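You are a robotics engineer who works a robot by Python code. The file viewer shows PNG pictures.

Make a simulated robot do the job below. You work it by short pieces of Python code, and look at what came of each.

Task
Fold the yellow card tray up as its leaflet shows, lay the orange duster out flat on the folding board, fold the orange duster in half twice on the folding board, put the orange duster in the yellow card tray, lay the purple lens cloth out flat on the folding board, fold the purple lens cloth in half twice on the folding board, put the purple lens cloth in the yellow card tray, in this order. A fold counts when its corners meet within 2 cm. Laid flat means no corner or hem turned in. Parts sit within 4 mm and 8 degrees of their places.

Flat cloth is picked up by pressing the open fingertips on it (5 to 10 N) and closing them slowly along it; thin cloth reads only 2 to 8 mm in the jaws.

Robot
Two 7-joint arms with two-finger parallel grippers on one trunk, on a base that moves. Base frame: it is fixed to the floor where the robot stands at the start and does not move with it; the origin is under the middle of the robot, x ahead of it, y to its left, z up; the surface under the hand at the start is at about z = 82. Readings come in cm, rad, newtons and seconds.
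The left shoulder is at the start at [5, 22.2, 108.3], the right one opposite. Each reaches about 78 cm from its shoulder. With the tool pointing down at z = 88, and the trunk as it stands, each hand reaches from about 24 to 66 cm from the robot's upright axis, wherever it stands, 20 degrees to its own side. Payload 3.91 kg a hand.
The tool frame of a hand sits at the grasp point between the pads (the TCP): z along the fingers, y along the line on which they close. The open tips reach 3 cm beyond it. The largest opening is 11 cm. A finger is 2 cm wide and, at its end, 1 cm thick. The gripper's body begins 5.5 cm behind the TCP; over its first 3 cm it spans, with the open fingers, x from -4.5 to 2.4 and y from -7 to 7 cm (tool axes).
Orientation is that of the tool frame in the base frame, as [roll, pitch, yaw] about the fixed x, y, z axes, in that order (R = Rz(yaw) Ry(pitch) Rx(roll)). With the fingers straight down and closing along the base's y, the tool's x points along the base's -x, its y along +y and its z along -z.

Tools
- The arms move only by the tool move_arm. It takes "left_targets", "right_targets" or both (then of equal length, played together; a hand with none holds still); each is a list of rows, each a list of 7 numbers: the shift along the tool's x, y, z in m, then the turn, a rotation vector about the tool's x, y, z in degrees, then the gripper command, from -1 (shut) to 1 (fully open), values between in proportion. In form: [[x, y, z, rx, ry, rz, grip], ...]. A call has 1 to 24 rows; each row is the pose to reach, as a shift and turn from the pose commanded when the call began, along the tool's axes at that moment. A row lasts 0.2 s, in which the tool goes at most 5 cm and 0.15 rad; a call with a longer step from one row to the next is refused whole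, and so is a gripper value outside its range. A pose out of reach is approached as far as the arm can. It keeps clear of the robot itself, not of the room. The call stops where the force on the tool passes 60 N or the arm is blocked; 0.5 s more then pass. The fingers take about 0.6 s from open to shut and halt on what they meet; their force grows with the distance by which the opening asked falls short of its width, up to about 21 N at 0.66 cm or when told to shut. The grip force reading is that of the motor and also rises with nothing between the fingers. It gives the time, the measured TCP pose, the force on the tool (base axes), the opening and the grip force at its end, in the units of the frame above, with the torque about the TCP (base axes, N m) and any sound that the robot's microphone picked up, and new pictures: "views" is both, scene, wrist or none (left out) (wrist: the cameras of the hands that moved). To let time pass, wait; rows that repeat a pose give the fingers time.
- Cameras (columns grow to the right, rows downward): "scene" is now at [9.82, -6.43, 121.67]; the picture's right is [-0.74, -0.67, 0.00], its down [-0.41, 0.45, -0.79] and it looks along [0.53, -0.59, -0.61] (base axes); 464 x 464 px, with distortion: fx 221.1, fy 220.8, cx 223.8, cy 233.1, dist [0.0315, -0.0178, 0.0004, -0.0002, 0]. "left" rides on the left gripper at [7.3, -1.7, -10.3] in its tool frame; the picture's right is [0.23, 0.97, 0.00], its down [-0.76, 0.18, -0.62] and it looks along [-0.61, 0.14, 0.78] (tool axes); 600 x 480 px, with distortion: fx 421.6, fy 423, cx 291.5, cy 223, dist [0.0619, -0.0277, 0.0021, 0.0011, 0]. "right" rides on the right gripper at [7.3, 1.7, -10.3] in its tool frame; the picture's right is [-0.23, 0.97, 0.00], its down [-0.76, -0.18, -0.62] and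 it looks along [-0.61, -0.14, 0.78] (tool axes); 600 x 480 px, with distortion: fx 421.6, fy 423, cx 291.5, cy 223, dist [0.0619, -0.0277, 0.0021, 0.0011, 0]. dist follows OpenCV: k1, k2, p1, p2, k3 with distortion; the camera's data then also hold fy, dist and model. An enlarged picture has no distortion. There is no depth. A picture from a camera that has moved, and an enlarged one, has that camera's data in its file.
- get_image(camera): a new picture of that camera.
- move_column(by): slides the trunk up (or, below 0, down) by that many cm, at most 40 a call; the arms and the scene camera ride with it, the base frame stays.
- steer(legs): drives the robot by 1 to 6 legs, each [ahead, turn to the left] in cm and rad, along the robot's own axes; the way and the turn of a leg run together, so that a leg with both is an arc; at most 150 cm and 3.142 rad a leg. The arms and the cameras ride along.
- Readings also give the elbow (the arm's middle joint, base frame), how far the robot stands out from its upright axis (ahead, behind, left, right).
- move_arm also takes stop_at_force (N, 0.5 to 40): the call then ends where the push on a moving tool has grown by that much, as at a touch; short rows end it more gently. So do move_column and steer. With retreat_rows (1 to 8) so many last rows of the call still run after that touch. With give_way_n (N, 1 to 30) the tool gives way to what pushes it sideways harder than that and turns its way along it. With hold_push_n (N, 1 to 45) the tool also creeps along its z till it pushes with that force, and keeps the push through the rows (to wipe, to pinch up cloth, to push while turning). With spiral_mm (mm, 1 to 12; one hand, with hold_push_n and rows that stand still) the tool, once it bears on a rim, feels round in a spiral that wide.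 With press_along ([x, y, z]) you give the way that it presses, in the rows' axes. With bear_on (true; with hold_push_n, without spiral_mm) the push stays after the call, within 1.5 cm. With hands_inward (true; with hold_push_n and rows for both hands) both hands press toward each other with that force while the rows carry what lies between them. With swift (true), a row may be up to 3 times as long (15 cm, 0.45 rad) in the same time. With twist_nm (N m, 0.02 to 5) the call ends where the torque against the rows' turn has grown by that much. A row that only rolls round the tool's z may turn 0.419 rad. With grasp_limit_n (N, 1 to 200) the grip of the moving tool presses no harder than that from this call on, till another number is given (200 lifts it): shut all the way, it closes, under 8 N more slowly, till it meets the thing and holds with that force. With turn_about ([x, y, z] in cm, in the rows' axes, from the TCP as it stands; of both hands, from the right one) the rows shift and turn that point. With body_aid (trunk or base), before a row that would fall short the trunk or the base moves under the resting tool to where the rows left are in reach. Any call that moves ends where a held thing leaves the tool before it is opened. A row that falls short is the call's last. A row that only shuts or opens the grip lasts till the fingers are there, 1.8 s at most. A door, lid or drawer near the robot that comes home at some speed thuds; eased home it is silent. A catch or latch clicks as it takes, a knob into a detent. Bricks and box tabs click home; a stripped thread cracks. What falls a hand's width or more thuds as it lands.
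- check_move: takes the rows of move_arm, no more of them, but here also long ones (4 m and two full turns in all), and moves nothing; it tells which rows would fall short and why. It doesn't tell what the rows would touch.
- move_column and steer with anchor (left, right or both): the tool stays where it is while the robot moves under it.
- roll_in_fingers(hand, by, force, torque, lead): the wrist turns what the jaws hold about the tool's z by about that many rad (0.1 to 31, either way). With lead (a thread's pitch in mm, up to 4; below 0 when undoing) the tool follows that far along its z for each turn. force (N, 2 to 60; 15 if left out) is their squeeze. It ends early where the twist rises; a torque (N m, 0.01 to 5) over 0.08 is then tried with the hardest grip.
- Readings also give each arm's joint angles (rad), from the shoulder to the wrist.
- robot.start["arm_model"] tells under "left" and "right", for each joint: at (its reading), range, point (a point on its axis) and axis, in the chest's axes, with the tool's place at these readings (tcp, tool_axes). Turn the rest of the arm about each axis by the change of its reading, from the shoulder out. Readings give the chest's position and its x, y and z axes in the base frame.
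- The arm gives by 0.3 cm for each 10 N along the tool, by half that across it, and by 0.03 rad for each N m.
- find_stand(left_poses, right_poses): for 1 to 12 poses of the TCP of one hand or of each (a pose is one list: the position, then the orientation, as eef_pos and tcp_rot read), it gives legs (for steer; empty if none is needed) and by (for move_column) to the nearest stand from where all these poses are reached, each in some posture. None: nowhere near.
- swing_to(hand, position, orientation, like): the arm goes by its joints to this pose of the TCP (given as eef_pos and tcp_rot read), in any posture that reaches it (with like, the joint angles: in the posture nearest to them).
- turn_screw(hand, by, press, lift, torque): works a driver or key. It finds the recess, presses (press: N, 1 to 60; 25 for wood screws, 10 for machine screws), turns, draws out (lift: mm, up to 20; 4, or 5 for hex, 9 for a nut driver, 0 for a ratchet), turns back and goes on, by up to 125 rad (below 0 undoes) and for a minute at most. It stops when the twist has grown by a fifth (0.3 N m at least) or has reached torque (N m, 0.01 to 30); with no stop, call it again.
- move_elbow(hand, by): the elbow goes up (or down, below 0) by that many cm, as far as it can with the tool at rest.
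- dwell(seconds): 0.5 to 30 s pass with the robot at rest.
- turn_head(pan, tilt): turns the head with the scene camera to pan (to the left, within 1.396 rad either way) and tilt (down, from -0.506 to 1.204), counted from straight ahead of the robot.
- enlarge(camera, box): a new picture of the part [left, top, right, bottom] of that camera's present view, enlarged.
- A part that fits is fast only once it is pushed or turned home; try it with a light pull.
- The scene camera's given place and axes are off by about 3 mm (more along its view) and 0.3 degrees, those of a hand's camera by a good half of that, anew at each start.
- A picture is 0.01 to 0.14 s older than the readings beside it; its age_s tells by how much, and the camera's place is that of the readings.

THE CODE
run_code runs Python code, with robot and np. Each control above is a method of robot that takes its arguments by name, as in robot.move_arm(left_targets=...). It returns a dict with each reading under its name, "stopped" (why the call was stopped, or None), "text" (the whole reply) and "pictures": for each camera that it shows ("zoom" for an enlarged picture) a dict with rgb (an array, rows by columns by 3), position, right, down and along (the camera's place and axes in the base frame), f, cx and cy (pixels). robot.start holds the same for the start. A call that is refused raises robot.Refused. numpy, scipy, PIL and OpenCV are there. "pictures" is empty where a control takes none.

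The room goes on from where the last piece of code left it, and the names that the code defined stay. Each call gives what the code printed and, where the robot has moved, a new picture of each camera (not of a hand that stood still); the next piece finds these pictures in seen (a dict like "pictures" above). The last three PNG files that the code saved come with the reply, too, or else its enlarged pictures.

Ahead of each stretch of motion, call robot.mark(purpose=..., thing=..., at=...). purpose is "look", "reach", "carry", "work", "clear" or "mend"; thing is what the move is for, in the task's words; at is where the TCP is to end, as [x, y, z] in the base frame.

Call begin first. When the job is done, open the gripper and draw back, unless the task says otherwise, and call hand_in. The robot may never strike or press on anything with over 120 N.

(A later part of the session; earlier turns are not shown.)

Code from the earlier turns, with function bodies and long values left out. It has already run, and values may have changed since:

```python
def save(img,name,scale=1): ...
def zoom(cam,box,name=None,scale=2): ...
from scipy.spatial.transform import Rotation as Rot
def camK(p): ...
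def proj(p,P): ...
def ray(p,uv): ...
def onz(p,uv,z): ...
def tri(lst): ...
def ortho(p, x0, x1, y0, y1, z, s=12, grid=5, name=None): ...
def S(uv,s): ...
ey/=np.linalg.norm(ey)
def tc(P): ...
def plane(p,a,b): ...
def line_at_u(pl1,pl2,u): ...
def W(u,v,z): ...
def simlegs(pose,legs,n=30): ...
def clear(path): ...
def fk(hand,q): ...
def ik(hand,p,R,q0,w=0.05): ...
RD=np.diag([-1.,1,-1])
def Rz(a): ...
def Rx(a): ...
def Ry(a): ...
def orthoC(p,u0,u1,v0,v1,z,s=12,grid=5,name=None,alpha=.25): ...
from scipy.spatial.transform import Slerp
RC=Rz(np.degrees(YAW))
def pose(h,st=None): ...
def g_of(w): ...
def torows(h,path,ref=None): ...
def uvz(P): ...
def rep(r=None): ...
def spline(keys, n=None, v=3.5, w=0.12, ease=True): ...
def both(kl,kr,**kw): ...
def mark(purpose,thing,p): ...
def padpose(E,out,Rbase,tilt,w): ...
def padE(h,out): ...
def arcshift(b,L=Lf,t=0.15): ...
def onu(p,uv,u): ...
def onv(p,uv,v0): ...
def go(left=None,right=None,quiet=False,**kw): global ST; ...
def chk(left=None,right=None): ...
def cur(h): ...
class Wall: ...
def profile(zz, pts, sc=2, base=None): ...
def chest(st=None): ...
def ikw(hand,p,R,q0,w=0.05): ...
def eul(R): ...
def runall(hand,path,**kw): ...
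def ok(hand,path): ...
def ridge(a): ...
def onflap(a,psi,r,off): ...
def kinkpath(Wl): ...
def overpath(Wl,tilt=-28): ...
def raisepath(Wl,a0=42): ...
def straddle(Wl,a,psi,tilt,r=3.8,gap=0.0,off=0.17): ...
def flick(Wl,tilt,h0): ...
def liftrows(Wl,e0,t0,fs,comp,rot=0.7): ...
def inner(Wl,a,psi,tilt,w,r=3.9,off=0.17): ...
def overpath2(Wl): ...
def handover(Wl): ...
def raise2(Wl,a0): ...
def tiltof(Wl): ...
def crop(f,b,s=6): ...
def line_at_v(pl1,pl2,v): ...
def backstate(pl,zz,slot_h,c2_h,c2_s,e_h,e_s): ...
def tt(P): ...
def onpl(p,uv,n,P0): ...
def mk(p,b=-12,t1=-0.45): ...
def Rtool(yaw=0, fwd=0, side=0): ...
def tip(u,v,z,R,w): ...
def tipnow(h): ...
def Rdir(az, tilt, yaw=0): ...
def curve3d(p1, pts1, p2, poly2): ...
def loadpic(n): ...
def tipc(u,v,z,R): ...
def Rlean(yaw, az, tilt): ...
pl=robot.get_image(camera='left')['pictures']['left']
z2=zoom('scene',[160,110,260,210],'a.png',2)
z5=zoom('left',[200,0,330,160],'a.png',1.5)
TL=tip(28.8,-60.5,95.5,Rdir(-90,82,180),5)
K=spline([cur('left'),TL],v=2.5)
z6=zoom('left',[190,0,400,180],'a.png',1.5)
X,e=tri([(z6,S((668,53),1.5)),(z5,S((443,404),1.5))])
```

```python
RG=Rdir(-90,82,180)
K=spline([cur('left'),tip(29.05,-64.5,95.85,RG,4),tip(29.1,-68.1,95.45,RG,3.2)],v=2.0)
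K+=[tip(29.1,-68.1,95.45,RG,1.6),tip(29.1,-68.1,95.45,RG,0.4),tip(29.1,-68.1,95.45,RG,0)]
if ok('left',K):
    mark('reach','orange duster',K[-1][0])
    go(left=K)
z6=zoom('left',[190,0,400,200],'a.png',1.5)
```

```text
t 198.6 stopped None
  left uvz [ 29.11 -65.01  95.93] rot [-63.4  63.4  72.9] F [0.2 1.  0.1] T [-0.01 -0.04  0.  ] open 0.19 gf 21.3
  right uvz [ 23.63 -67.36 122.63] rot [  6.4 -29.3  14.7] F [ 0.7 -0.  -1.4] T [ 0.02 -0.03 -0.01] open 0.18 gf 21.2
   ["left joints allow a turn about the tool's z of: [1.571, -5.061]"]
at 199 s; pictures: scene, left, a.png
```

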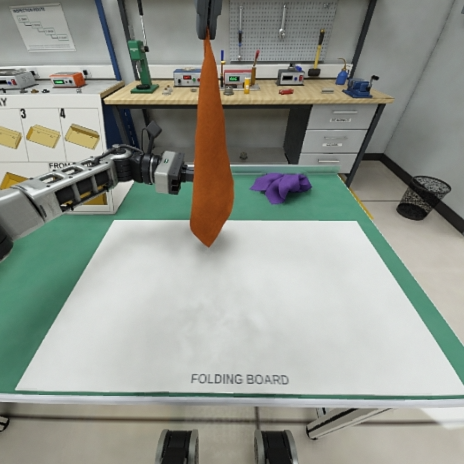

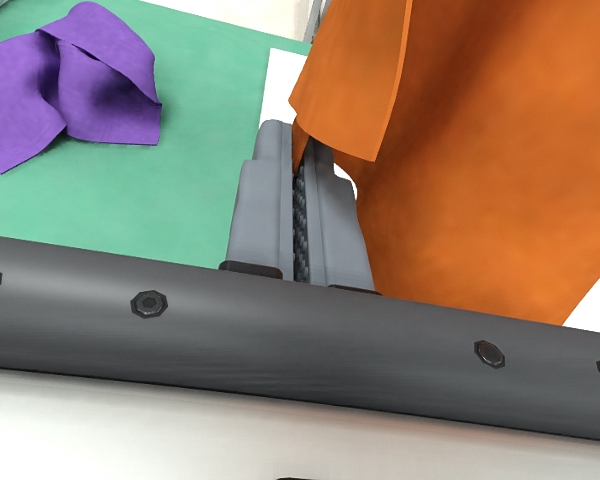

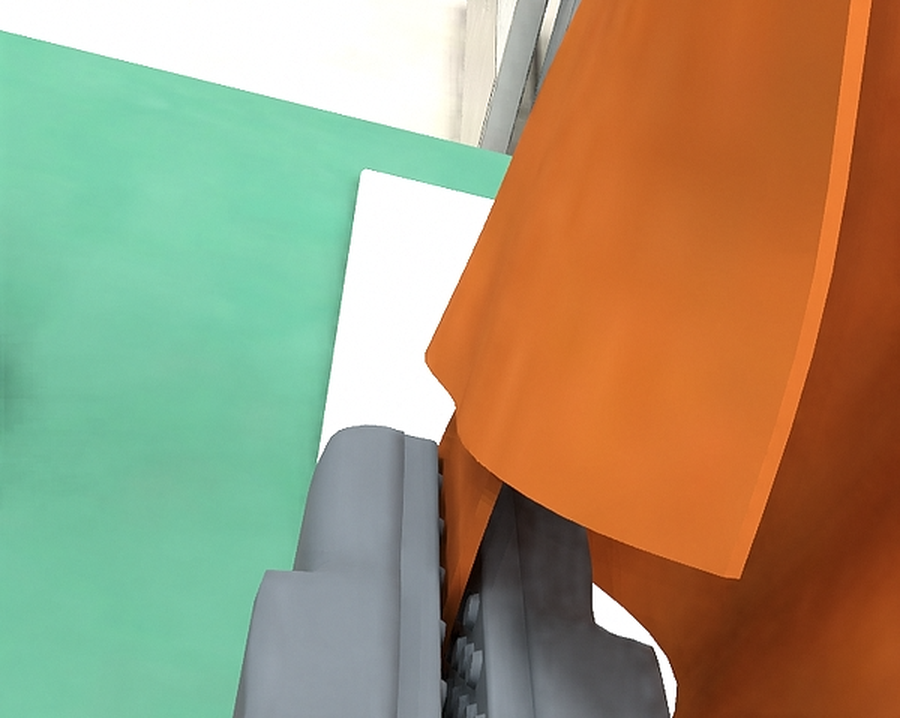

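```python
def tipP(h):
    p,R,_=cur(h); return p+3*R[:,2],R
(pl_,Rl0),(pr_,Rr0)=tipP('left'),tipP('right')
Rl1=Rtool(90,0,-8); Rr1=Rtool(-90,0,5)
m0=(pl_+pr_)/2; m1=W(25,-72,108); d0=(pl_-pr_); d0n=d0/np.linalg.norm(d0); d1n=ey
n=22; L=[];Rr=[]
sl=Slerp([0,1],Rot.from_matrix([Rl0,Rl1])); sr=Slerp([0,1],Rot.from_matrix([Rr0,Rr1]))
ang=np.arccos(d0n@d1n)
for i in range(1,n+1):
    t=i/n; t=0.55*t+0.45*(3*t*t-2*t**3)
    d=(np.sin((1-t)*ang)*d0n+np.sin(t*ang)*d1n)/np.sin(ang); ln=np.linalg.norm(d0)*(1-t)+24.0*t-1.2*np.sin(np.pi*t)
    m=m0+(m1-m0)*t; Ra=sl(t).as_matrix(); Rb=sr(t).as_matrix()
    L.append((m+d*ln/2-3*Ra[:,2],Ra,-1)); Rr.append((m-d*ln/2-3*Rb[:,2],Rb,-1))
t=chk(L,Rr)['text']
if 'every row' in t:
    mark('carry','orange duster',L[-1][0])
    go(L,Rr)
z2=zoom('scene',[120,60,360,300],'a.png',2)
```

```text
every row is in reach
t 203.6 stopped None
  left uvz [ 24.99 -59.73 111.01] rot [-6.5  6.3 89.9] F [ 0.9 -3.9 -0.9] T [0.02 0.01 0.02] open 0.19 gf 21.1
  right uvz [ 24.98 -84.04 111.21] rot [  3.9   4.  -89.8] F [-0.5  3.5  1.1] T [ 0.12 -0.04  0.06] open 0.19 gf 20.5
   ["left joints allow a turn about the tool's z of: [2.094, -4.189]", "right joints allow a turn about the tool's z of: [4.189, -2.094]"]
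at 204 s; pictures: scene, right, left, a.png
```

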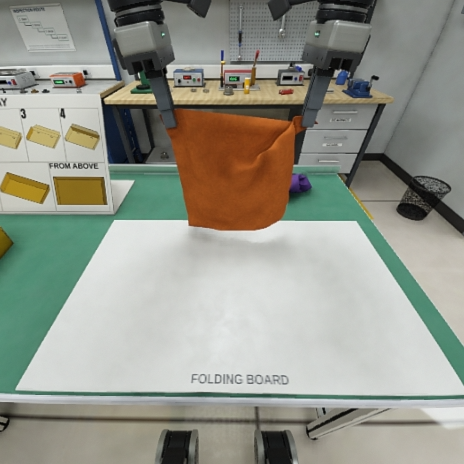

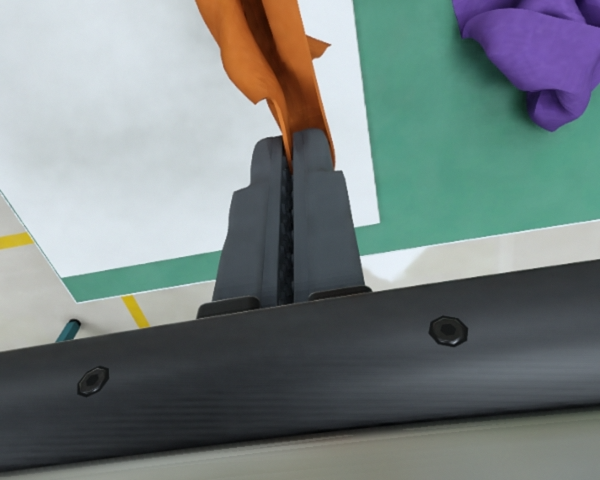

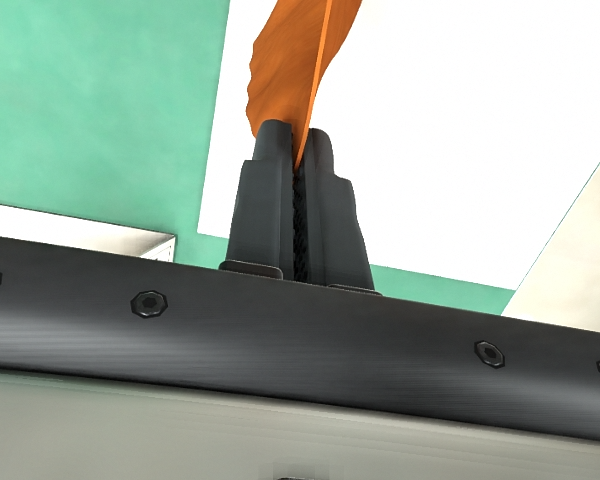

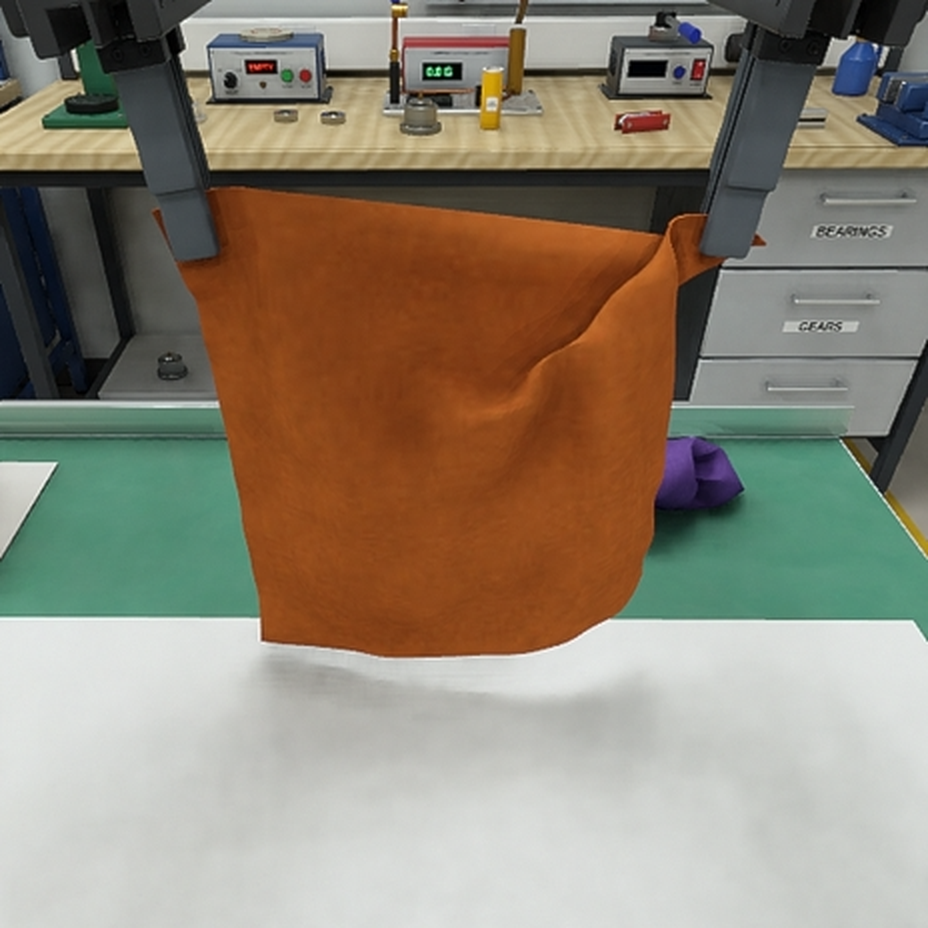

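```python
K=spline([cur('right'),tipc(25,-84,108.2,Rlean(-35,90,10)),tipc(25,-84.6,108.2,Rlean(25,90,15))],w=0.13); print(len(K))
if ok('right',K):
    mark('carry','orange duster',K[-1][0])
    go(right=K)
z2=zoom('scene',[120,60,360,300],'a.png',2)
z3=zoom('scene',[255,85,345,175],'b.png',2)
```

```text
20
t 208.7 stopped None
  left uvz [ 24.97 -59.69 111.02] rot [-6.5  6.4 89.9] F [ 0.2 -0.1 -0.9] T [0.01 0.02 0.  ] open 0.19 gf 21.2
  right uvz [ 24.83 -85.43 111.24] rot [14.8 -3.2 24.7] F [0.8 1.8 0.1] T [ 0.03 -0.   -0.03] open 0.18 gf 21.5
   ["right joints allow a turn about the tool's z of: [6.283, 0.0]"]
at 210 s; pictures: scene, right, a.png, b.png
```

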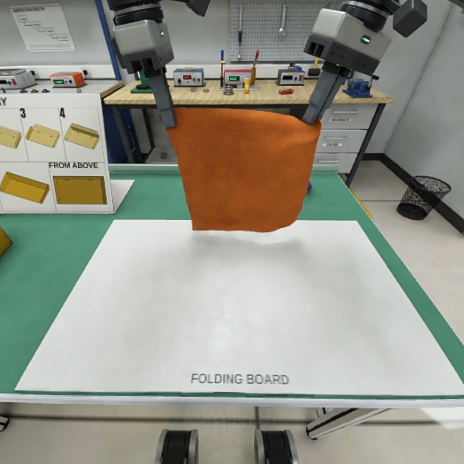

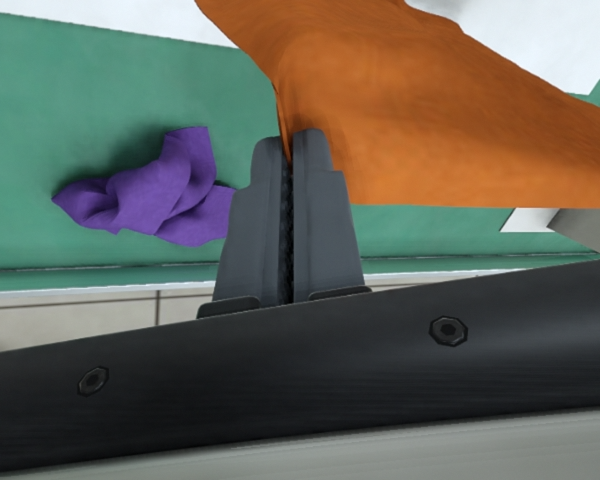

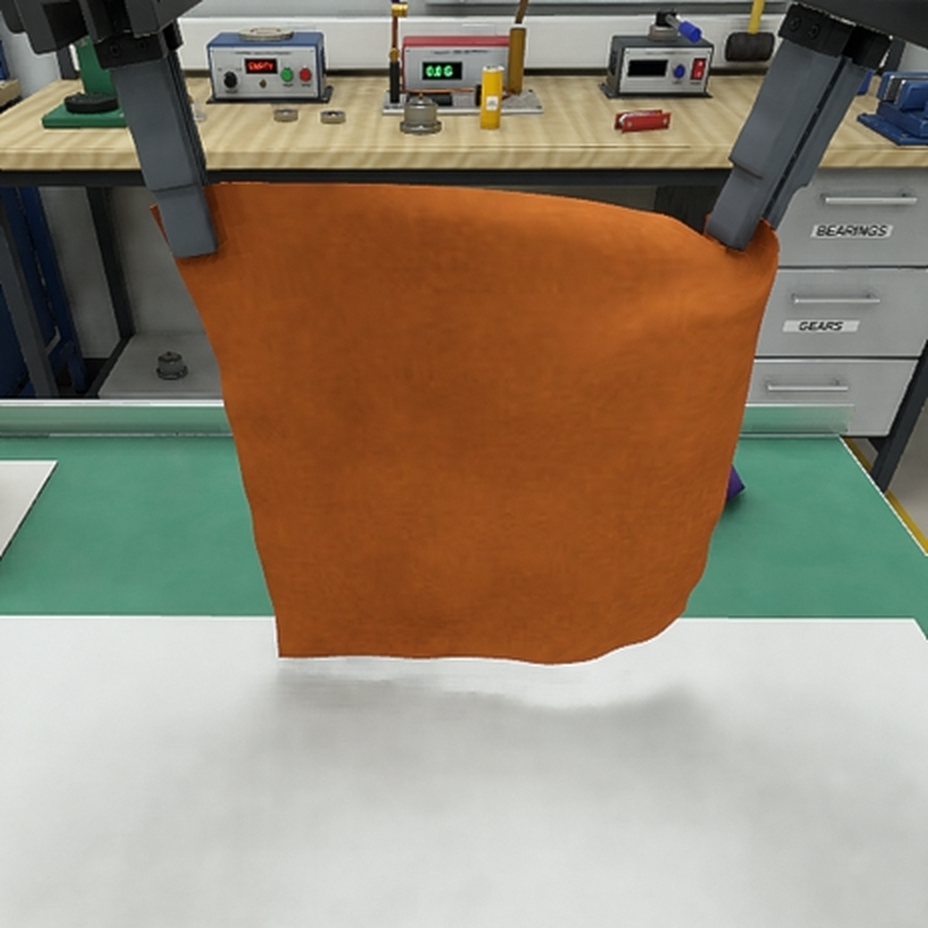

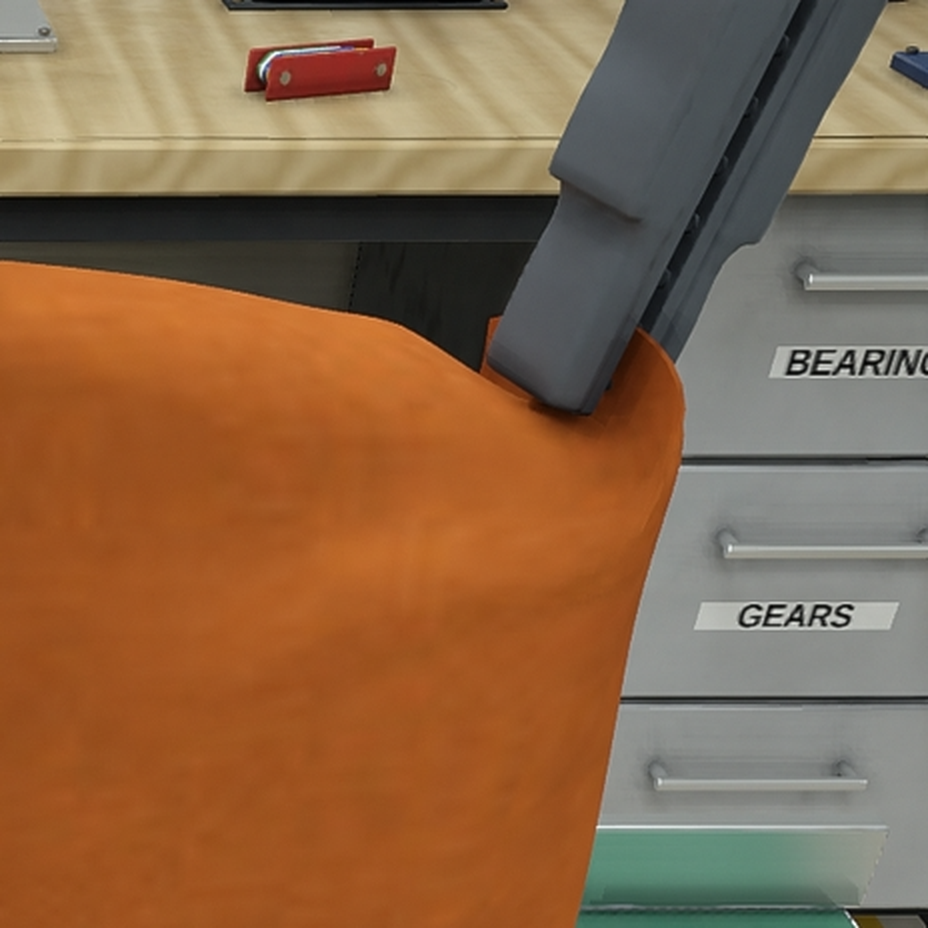

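```python
prof=[(26.5,105,0),(25.3,101.5,3),(20,95,10),(13,88.5,18),(7.5,85.2,24),(5.3,84.6,25)]
kl=[cur('left')]+[tipc(u,-59.8,z,RC@Ry(-f)@Rx(-8)@Rz(90)@RD) for u,z,f in prof]
kr=[cur('right')]+[tipc(u-0.5,-85.2,z,RC@Ry(-f)@Rx(15)@Rz(25)@RD) for u,z,f in prof]
L,Rr=both(kl,kr,v=2.1); print(len(L))
t=chk(L,Rr)['text']
```

```text
21
right hand would fall short: row 21 (row 21: joint 4 at its end (1 is at the shoulder); short by 1.3 cm and 0.017 rad; the last pose is in reach with the trunk moved by 5.0 cm; with body_aid the robot looks for a place from which the rows are in reach)
at 210 s; pictures: scene
```

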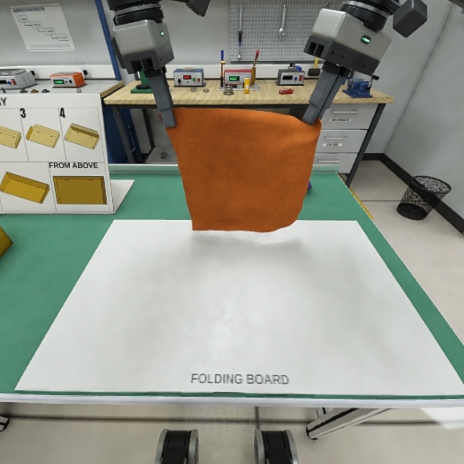

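```python
prof=[(26.8,105,0),(25.6,101.5,3),(20.5,95,9),(13.5,88.5,15),(8.2,85.2,18),(6.0,84.5,18)]
kl=[cur('left')]+[tipc(u,-59.8,z,RC@Ry(-f)@Rx(-8)@Rz(90)@RD) for u,z,f in prof]
kr=[cur('right')]+[tipc(u-0.3,-85.2,z,RC@Ry(-f)@Rx(13)@Rz(25)@RD) for u,z,f in prof]
L,Rr=both(kl,kr,v=2.1); print(len(L))
t=chk(L,Rr)['text']
if 'every row' in t:
    mark('carry','orange duster',L[-1][0])
    go(L,Rr)
z2=zoom('scene',[130,150,370,390],'a.png',2)
```

```text
21
every row is in reach
t 214.1 stopped None
  left uvz [  5.09 -59.41  87.38] rot [-20.7  -7.3  87.8] F [-0.5 -4.6 -1. ] T [-0.04  0.03 -0.04] open 0.19 gf 21.6
  right uvz [  4.75 -85.55  87.42] rot [  8.9 -20.6  26.9] F [0.6 5.3 0.7] T [ 0.22 -0.04  0.  ] open 0.22 gf 21.4
   ["left joints allow a turn about the tool's z of: [3.491, -2.967]", "right joints allow a turn about the tool's z of: [5.236, -0.873]"]
at 214 s; pictures: scene, right, left, a.png
```

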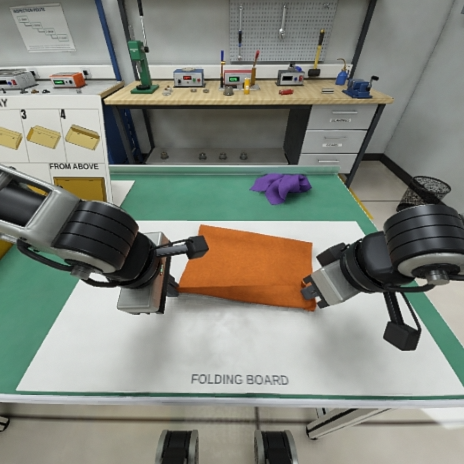

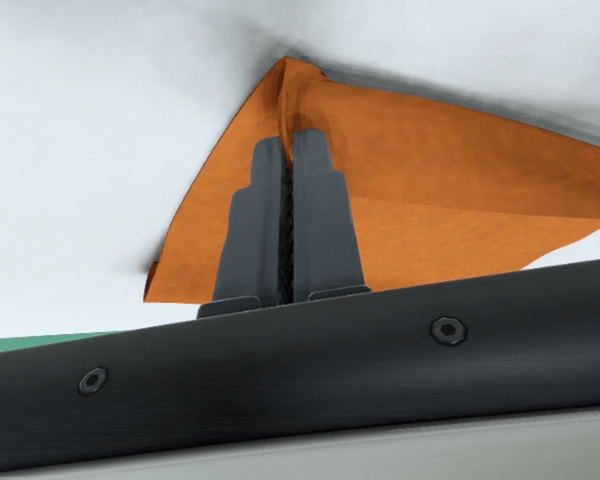

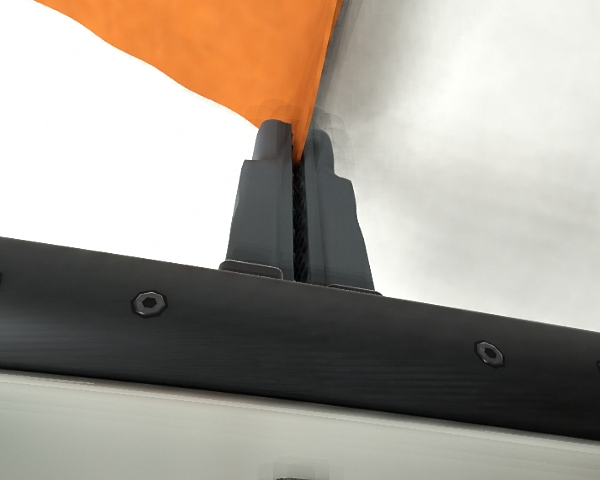

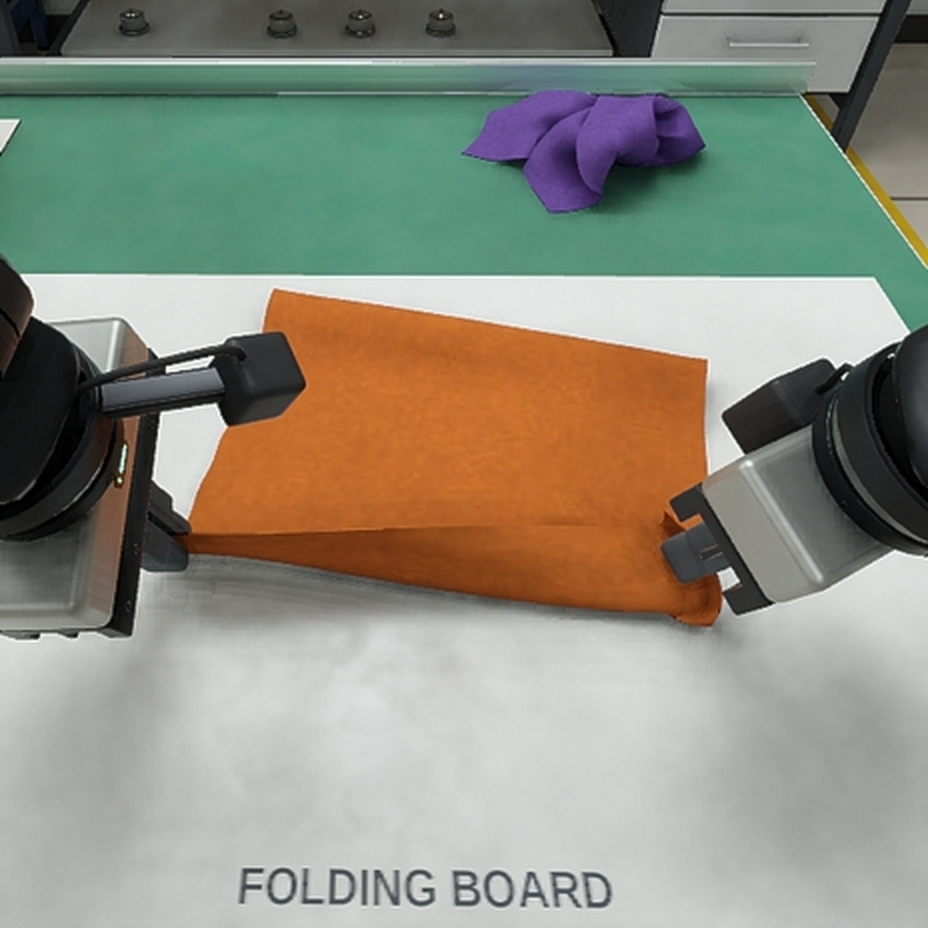

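```python
r=robot.get_image(camera="scene"); ps=r['pictures']['scene']
r=robot.get_image(camera="left"); pl=r['pictures']['left']
r=robot.get_image(camera="right"); pr=r['pictures']['right']
print(r['text'][:1500])
save(pl['rgb'],'l.png',1.5); save(pr['rgb'],'r.png',1.5); save(ps['rgb'],'s.png',2)
```

```text
taken
at 214 s; pictures: l.png, r.png, s.png
```

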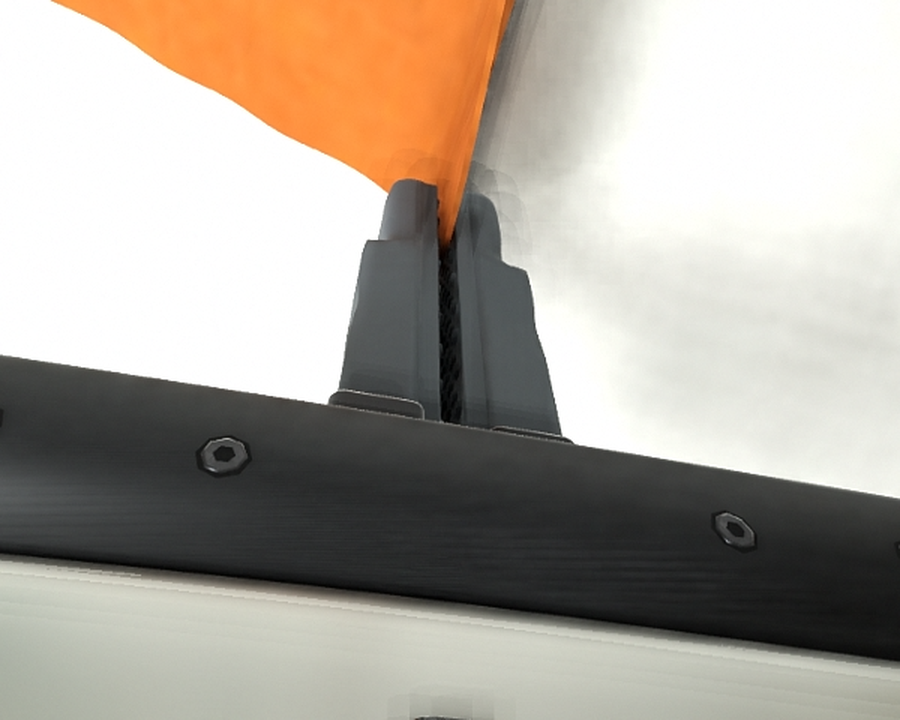

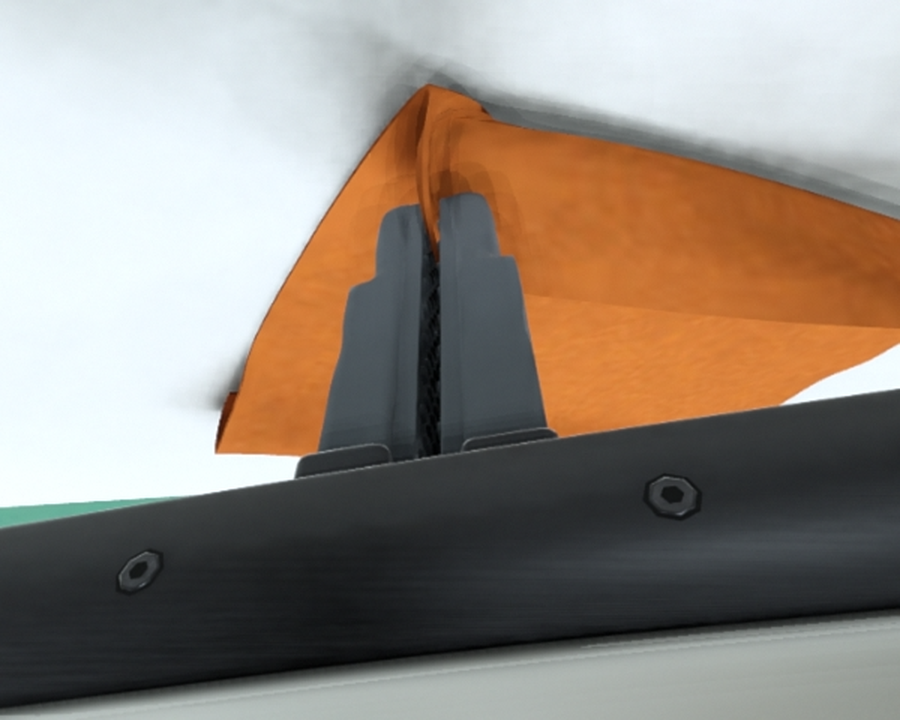

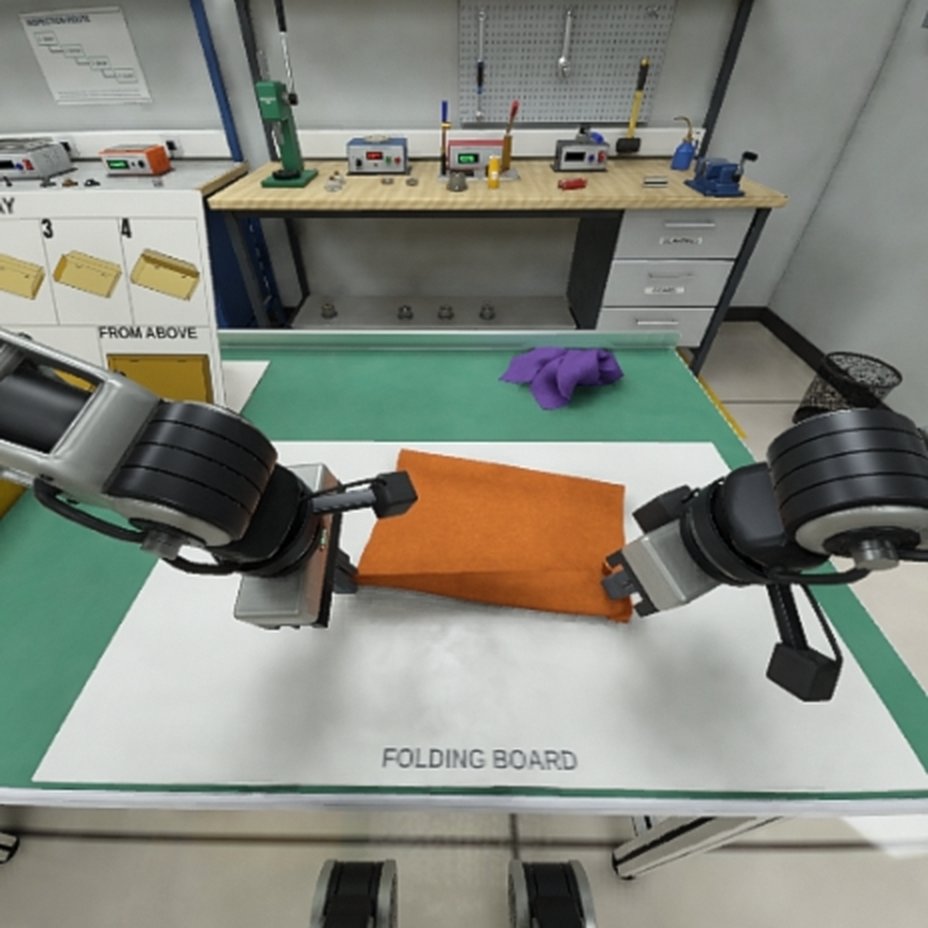

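```python
z1=zoom("scene",[270,220,350,320],'z1.png',1.6)
z2=zoom("right",[110,20,380,330],'z2.png',1.4)
orthoC(ps,-10,35,-105,-45,82.4,s=16,name='o.png')
for h in('left','right'): print(h,tipnow(h))
```

```text
left [  6.   -59.85  84.56]
right [  5.66 -84.87  84.64]
at 214 s; pictures: z1.png, z2.png, o.png
```

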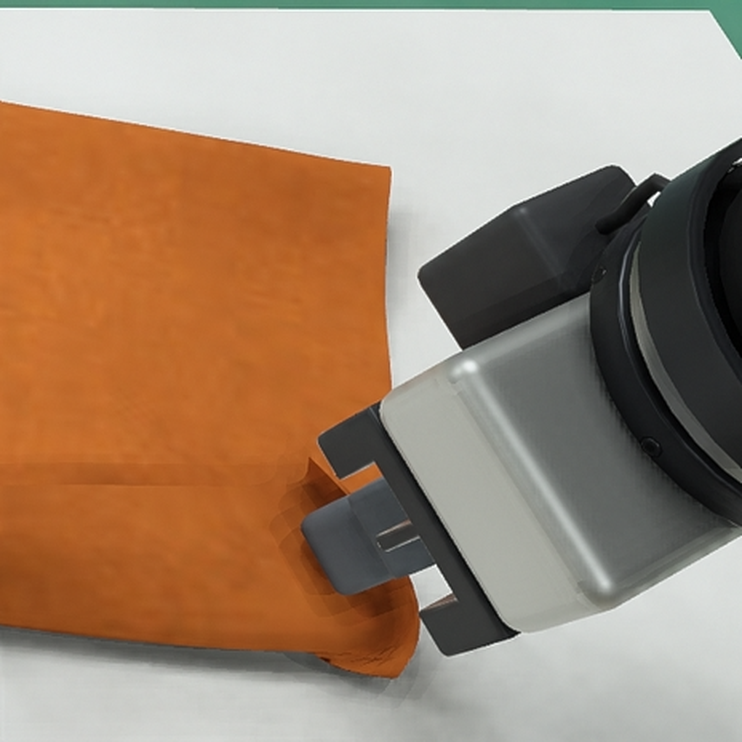

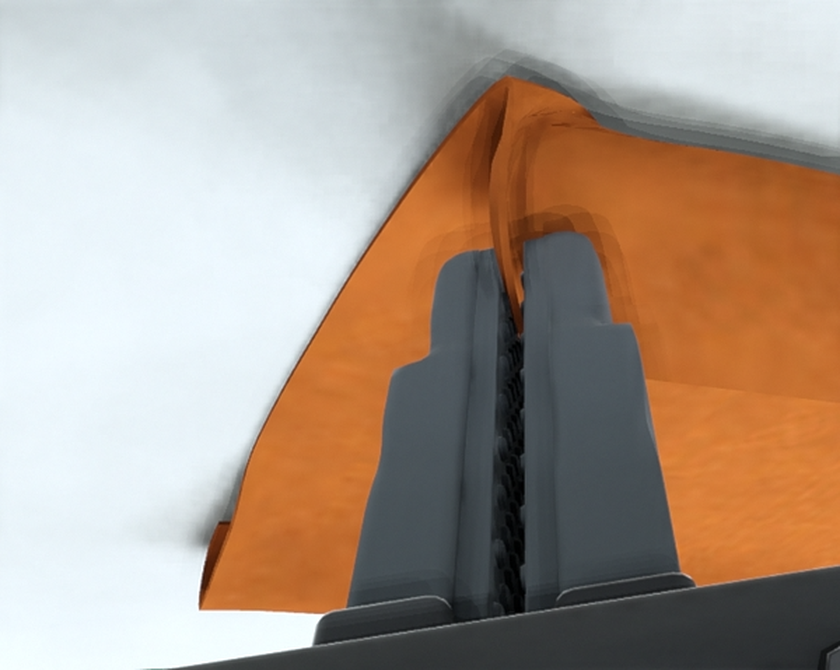

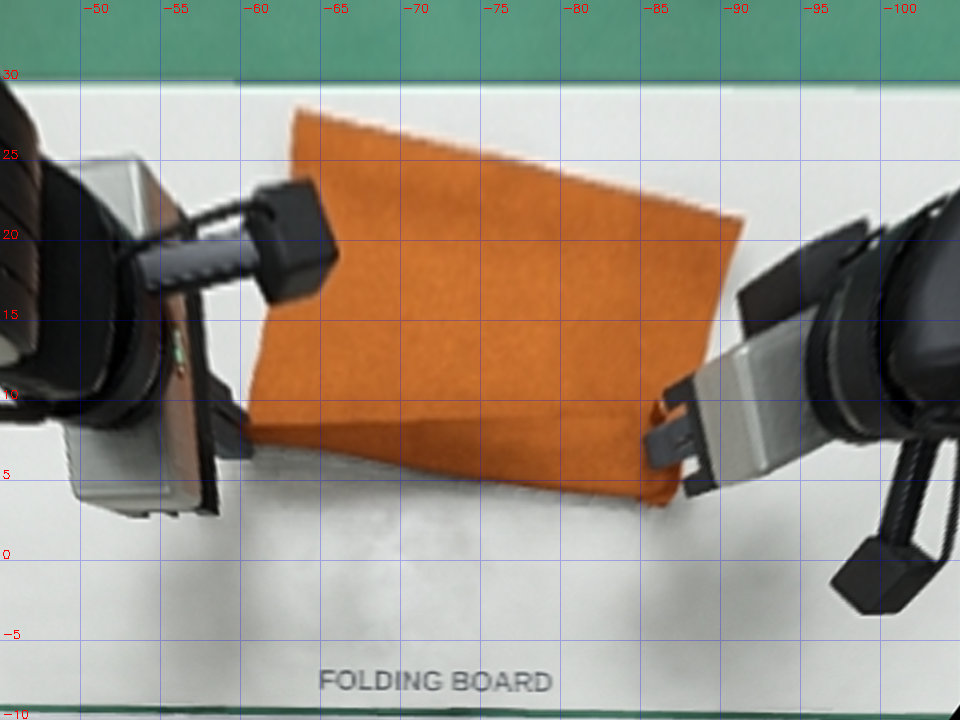

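```python
z2=zoom("right",[110,230,210,330],'z2.png',1.4)
z1=zoom("scene",[290,228,330,268],'z1.png',1.4)
print(z2['rgb'].shape,z1['rgb'].shape)
P=tri([(pr,(217/1.5,452/1.5)),(ps,(624.5/2,486/2))]); print(P)
```

```text
(479, 600, 3) (464, 464, 3)
(array([  40.56130875, -118.79704689,   84.92754233]), [np.float64(0.09933108238294532), np.float64(0.09933108238295266)])
at 214 s; pictures: z2.png, z1.png
```

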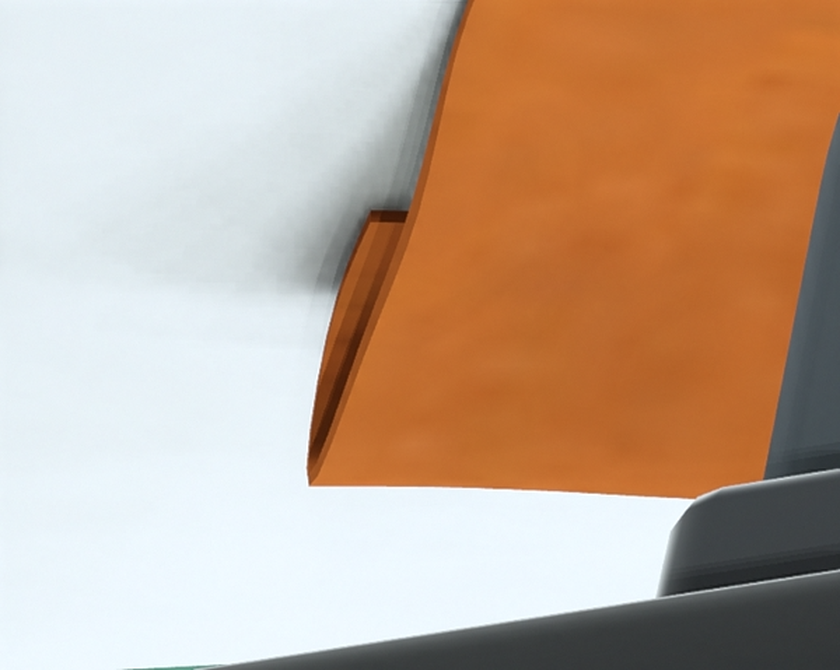

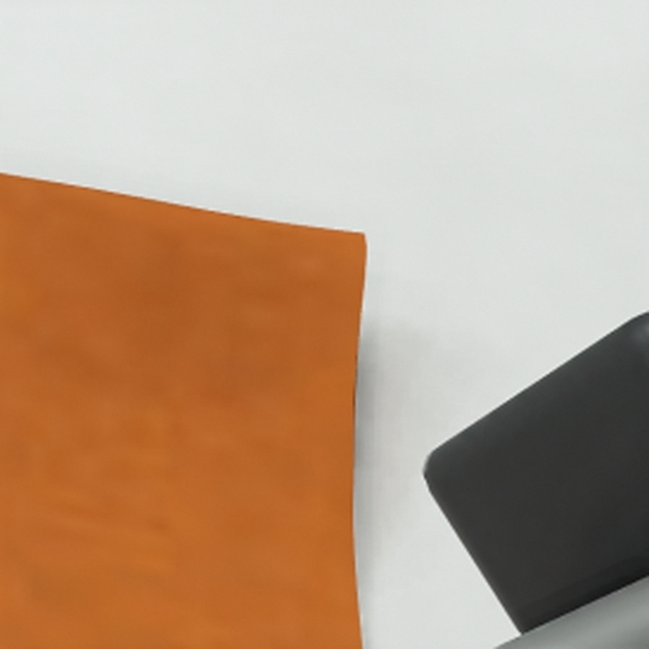

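```python
print('fold', uvz(P[0]))
print('flap corner', onz(z2,(370/1.4,212/1.4),82.4))
print('fold r on z', onz(z2,(310/1.4,484/1.4),84.9), onz(z2,(310/1.4,484/1.4),84))
z1=zoom("scene",[180,215,225,260],'z1.png',1.6)
z3=zoom("scene",[170,200,330,320],'z3.png',2)
print(uvz(pl['position']),uvz(pr['position']),uvz(ps['position']))
```

```text
fold [ 18.45 -90.05  84.93]
flap corner [[  40.62410866 -118.35005894   82.4       ]]
fold r on z [[  40.60693605 -118.79406866   84.9       ]] [[  42.77812126 -119.34836978   84.        ]]
[  3.29 -65.15  98.66] [ -5.33 -89.49  94.47] [-17.11 -69.91 121.35]
at 214 s; pictures: z1.png, z3.png
```

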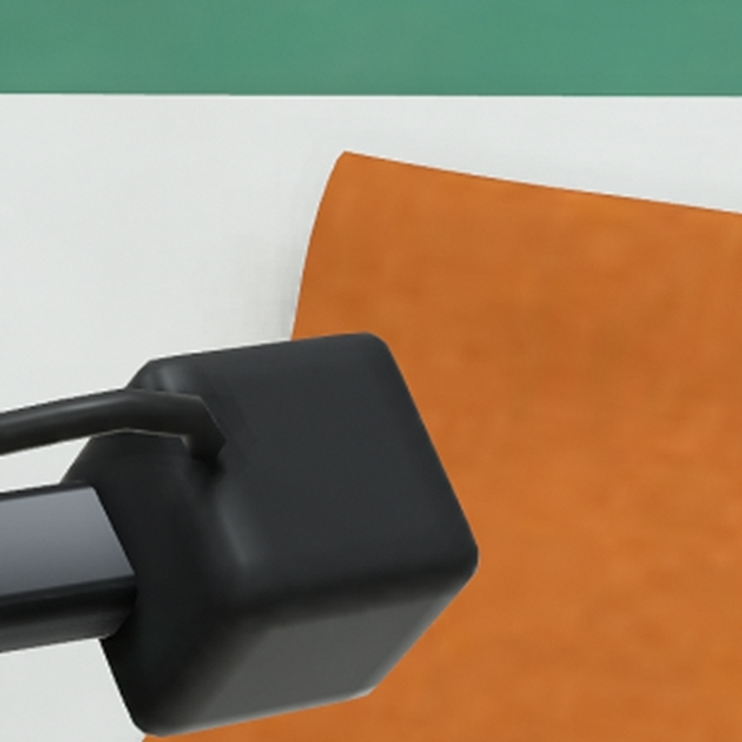

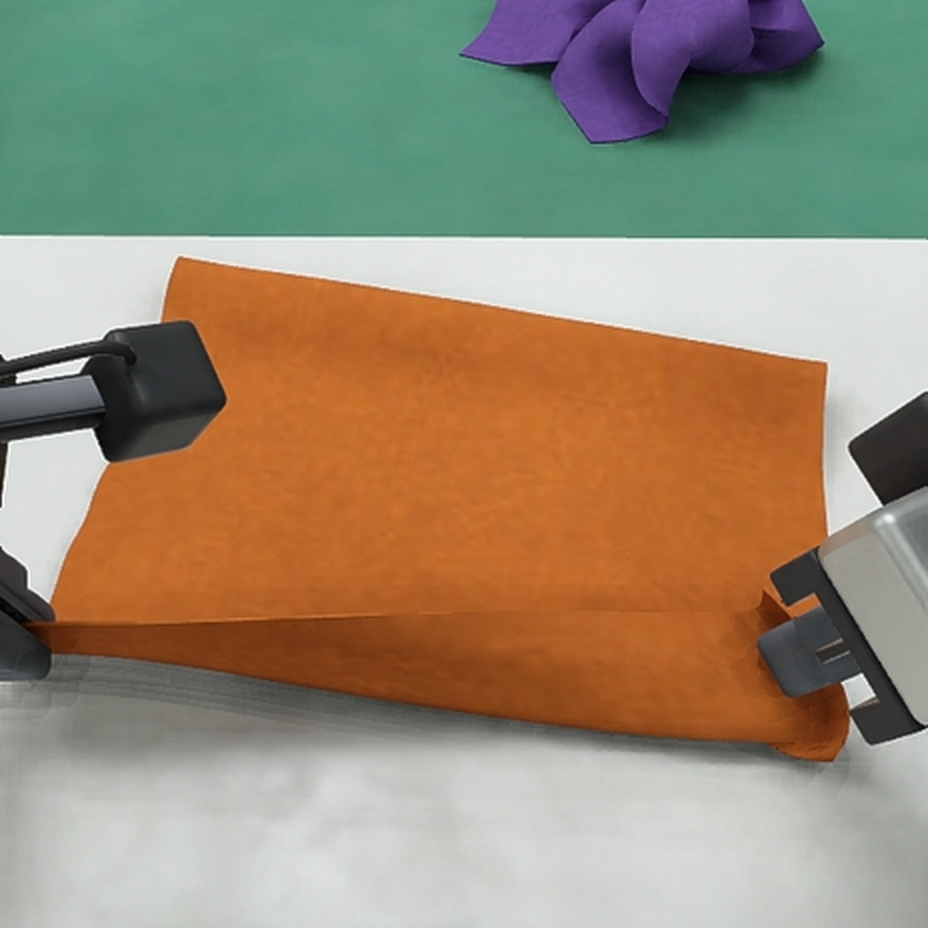

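```python
def RL(f,s=8,y=90): return RC@Ry(-f)@Rx(-s)@Rz(y)@RD
def RR(f,s=13,y=25): return RC@Ry(-f)@Rx(s)@Rz(y)@RD
print(cur('left'),cur('right'))
print(tipc(6,-59.8,84.5,RL(18)))
for (u,z,f) in [(33,113,30),(33,113,20),(33,113,40),(-3,84,0),(-3,84,5),(-1,84,5),(-3,84,-5),(10,96,10)]:
    print(u,z,f)
    L=spline([cur('left'),tipc(u,-59.3,z,RL(f))]); Rr=spline([cur('right'),tipc(u,-84.2,z,RR(f))],n=len(L))
    print(len(L),chk(L[-1:],Rr[-1:]))
```

```text
(array([ 34.43836192, -85.90595213,  87.3254027 ]), array([[-0.26473096, -0.92666655,  0.26684571],
       [-0.95519524,  0.21400376, -0.20446133],
       [ 0.13236148, -0.30901699, -0.9418009 ]]), np.float64(-1.0)) (array([  28.19918491, -111.65473547,   87.280043  ]), array([[-0.90387967, -0.25430363,  0.34399302],
       [-0.21388347,  0.96505064,  0.15143027],
       [-0.37047995,  0.06330032, -0.926681  ]]), np.float64(-1.0))
(array([ 34.43836192, -85.90595213,  87.3254027 ]), array([[-0.26473096, -0.92666655,  0.26684571],
       [-0.95519524,  0.21400376, -0.20446133],
       [ 0.13236148, -0.30901699, -0.9418009 ]]), -1)
33 113 30
every row is in reach
15 {'stopped': None, 'text': 'every row is in reach', 'every row is in reach': '', 'pictures': {}}
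33 113 20
right hand would fall short: row 1 (row 1: joint 7 at its end (1 is at the shoulder); short by 2.1 cm and 0.0 rad; another posture of the arm reaches the last pose; with body_aid the robot looks for a place from which the rows are in reach)
15 {'stopped': None, 'text': 'right hand would fall short: row 1 (row 1: joint 7 at its end (1 is at the shoulder); short by 2.1 cm and 0.0 rad; another posture of the arm reaches the last pose; with body_aid the robot looks for a place from which the rows are in reach)', 'right hand would fall short': 'row 1 (row 1: joint 7 at its end (1 is at the shoulder); short by 2.1 cm and 0.0 rad; another posture of the arm reaches the last pose; with body_aid the robot looks for a place from which the rows are in reach)', 'pictures': {}}
33 113 40
every row is in reach
15 {'stopped': None, 'text': 'every row is in reach', 'every row is in reach': '', 'pictures': {}}
-3 84 0
every row is in reach
5 {'stopped': None, 'text': 'every row is in reach', 'every row is in reach': '', 'pictures': {}}
-3 84 5
left hand would fall short: row 1 (row 1: joint 4 at its end (1 is at the shoulder); short by 0.8 cm and 0.017 rad; the last pose is in reach with the trunk moved by 5.0 cm; with body_aid the robot looks for a place from which the rows are in reach)
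right hand would fall short: row 1 (row 1: joint 4 at its end (1 is at the shoulder); short by 4.2 cm and 0.105 rad; the last pose is in reach with the trunk moved by 10.0 cm; with body_aid the robot looks for a place from which the rows are in reach)
4 {'stopped': None, 'text': 'left hand would fall short: row 1 (row 1: joint 4 at its end (1 is at the shoulder); short by 0.8 cm and 0.017 rad; the last pose is in reach with the trunk moved by 5.0 cm; with body_aid the robot looks for a place from which the rows are in reach)\nright hand would fall short: row 1 (row 1: joint 4 at its end (1 is at the shoulder); short by 4.2 cm and 0.105 rad; the last pose is in reach with the trunk moved by 10.0 cm; with body_aid the robot looks for a place from which the rows are in reach)', 'left hand would fall short': 'row 1 (row 1: joint 4 at its end (1 is at the shoulder); short by 0.8 cm and 0.017 rad; the last pose is in reach with the trunk moved by 5.0 cm; with body_aid the robot looks for a place from which the rows are in reach)', 'right hand would fall short': 'row 1 (row 1: joint 4 at its end (1 is at the shoulder); short by 4.2 cm and 0.105 rad; the last pose is in reach with the trunk moved by 10.0 cm; with body_aid the robot looks for a place from which the rows are in reach)', 'pictures': {}}
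-1 84 5
every row is in reach
4 {'stopped': None, 'text': 'every row is in reach', 'every row is in reach': '', 'pictures': {}}
-3 84 -5
every row is in reach
6 {'stopped': None, 'text': 'every row is in reach', 'every row is in reach': '', 'pictures': {}}
10 96 10
every row is in reach
6 {'stopped': None, 'text': 'every row is in reach', 'every row is in reach': '', 'pictures': {}}
at 214 s; pictures: scene
```

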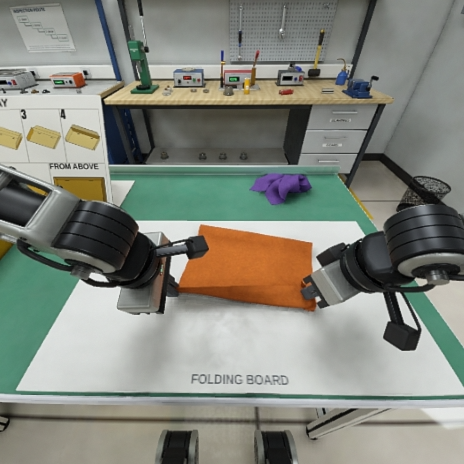

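```python
ks=[(12,97,22),(22,108,30),(33,113,36)]
L,Rr=both([cur('left')]+[tipc(u,-59.5,z,RL(f)) for u,z,f in ks],[cur('right')]+[tipc(u,-84.4,z,RR(f)) for u,z,f in ks],v=3.2)
print(len(L)); c=chk(L,Rr)
if 'every row' in c['text']:
    mark('mend','orange duster',L[-1][0])
    r=go(left=L,right=Rr,views='both')
    z3=zoom("scene",[150,110,350,310],'z3.png',2)
```

```text
17
every row is in reach
t 218.1 stopped None
  left uvz [ 31.15 -59.03 115.6 ] rot [-34.4 -22.   83.7] F [-0.1 -1.8 -0.2] T [-0.05 -0.   -0.05] open 0.19 gf 21.2
  right uvz [ 31.18 -84.83 115.59] rot [  4.6 -38.   28.4] F [-0.5  1.9  0.3] T [0.1  0.   0.01] open 0.22 gf 21.4
   ["left joints allow a turn about the tool's z of: [2.094, -4.014]", "right joints allow a turn about the tool's z of: [5.934, 0.0]"]
at 219 s; pictures: scene, right, left, z3.png
```

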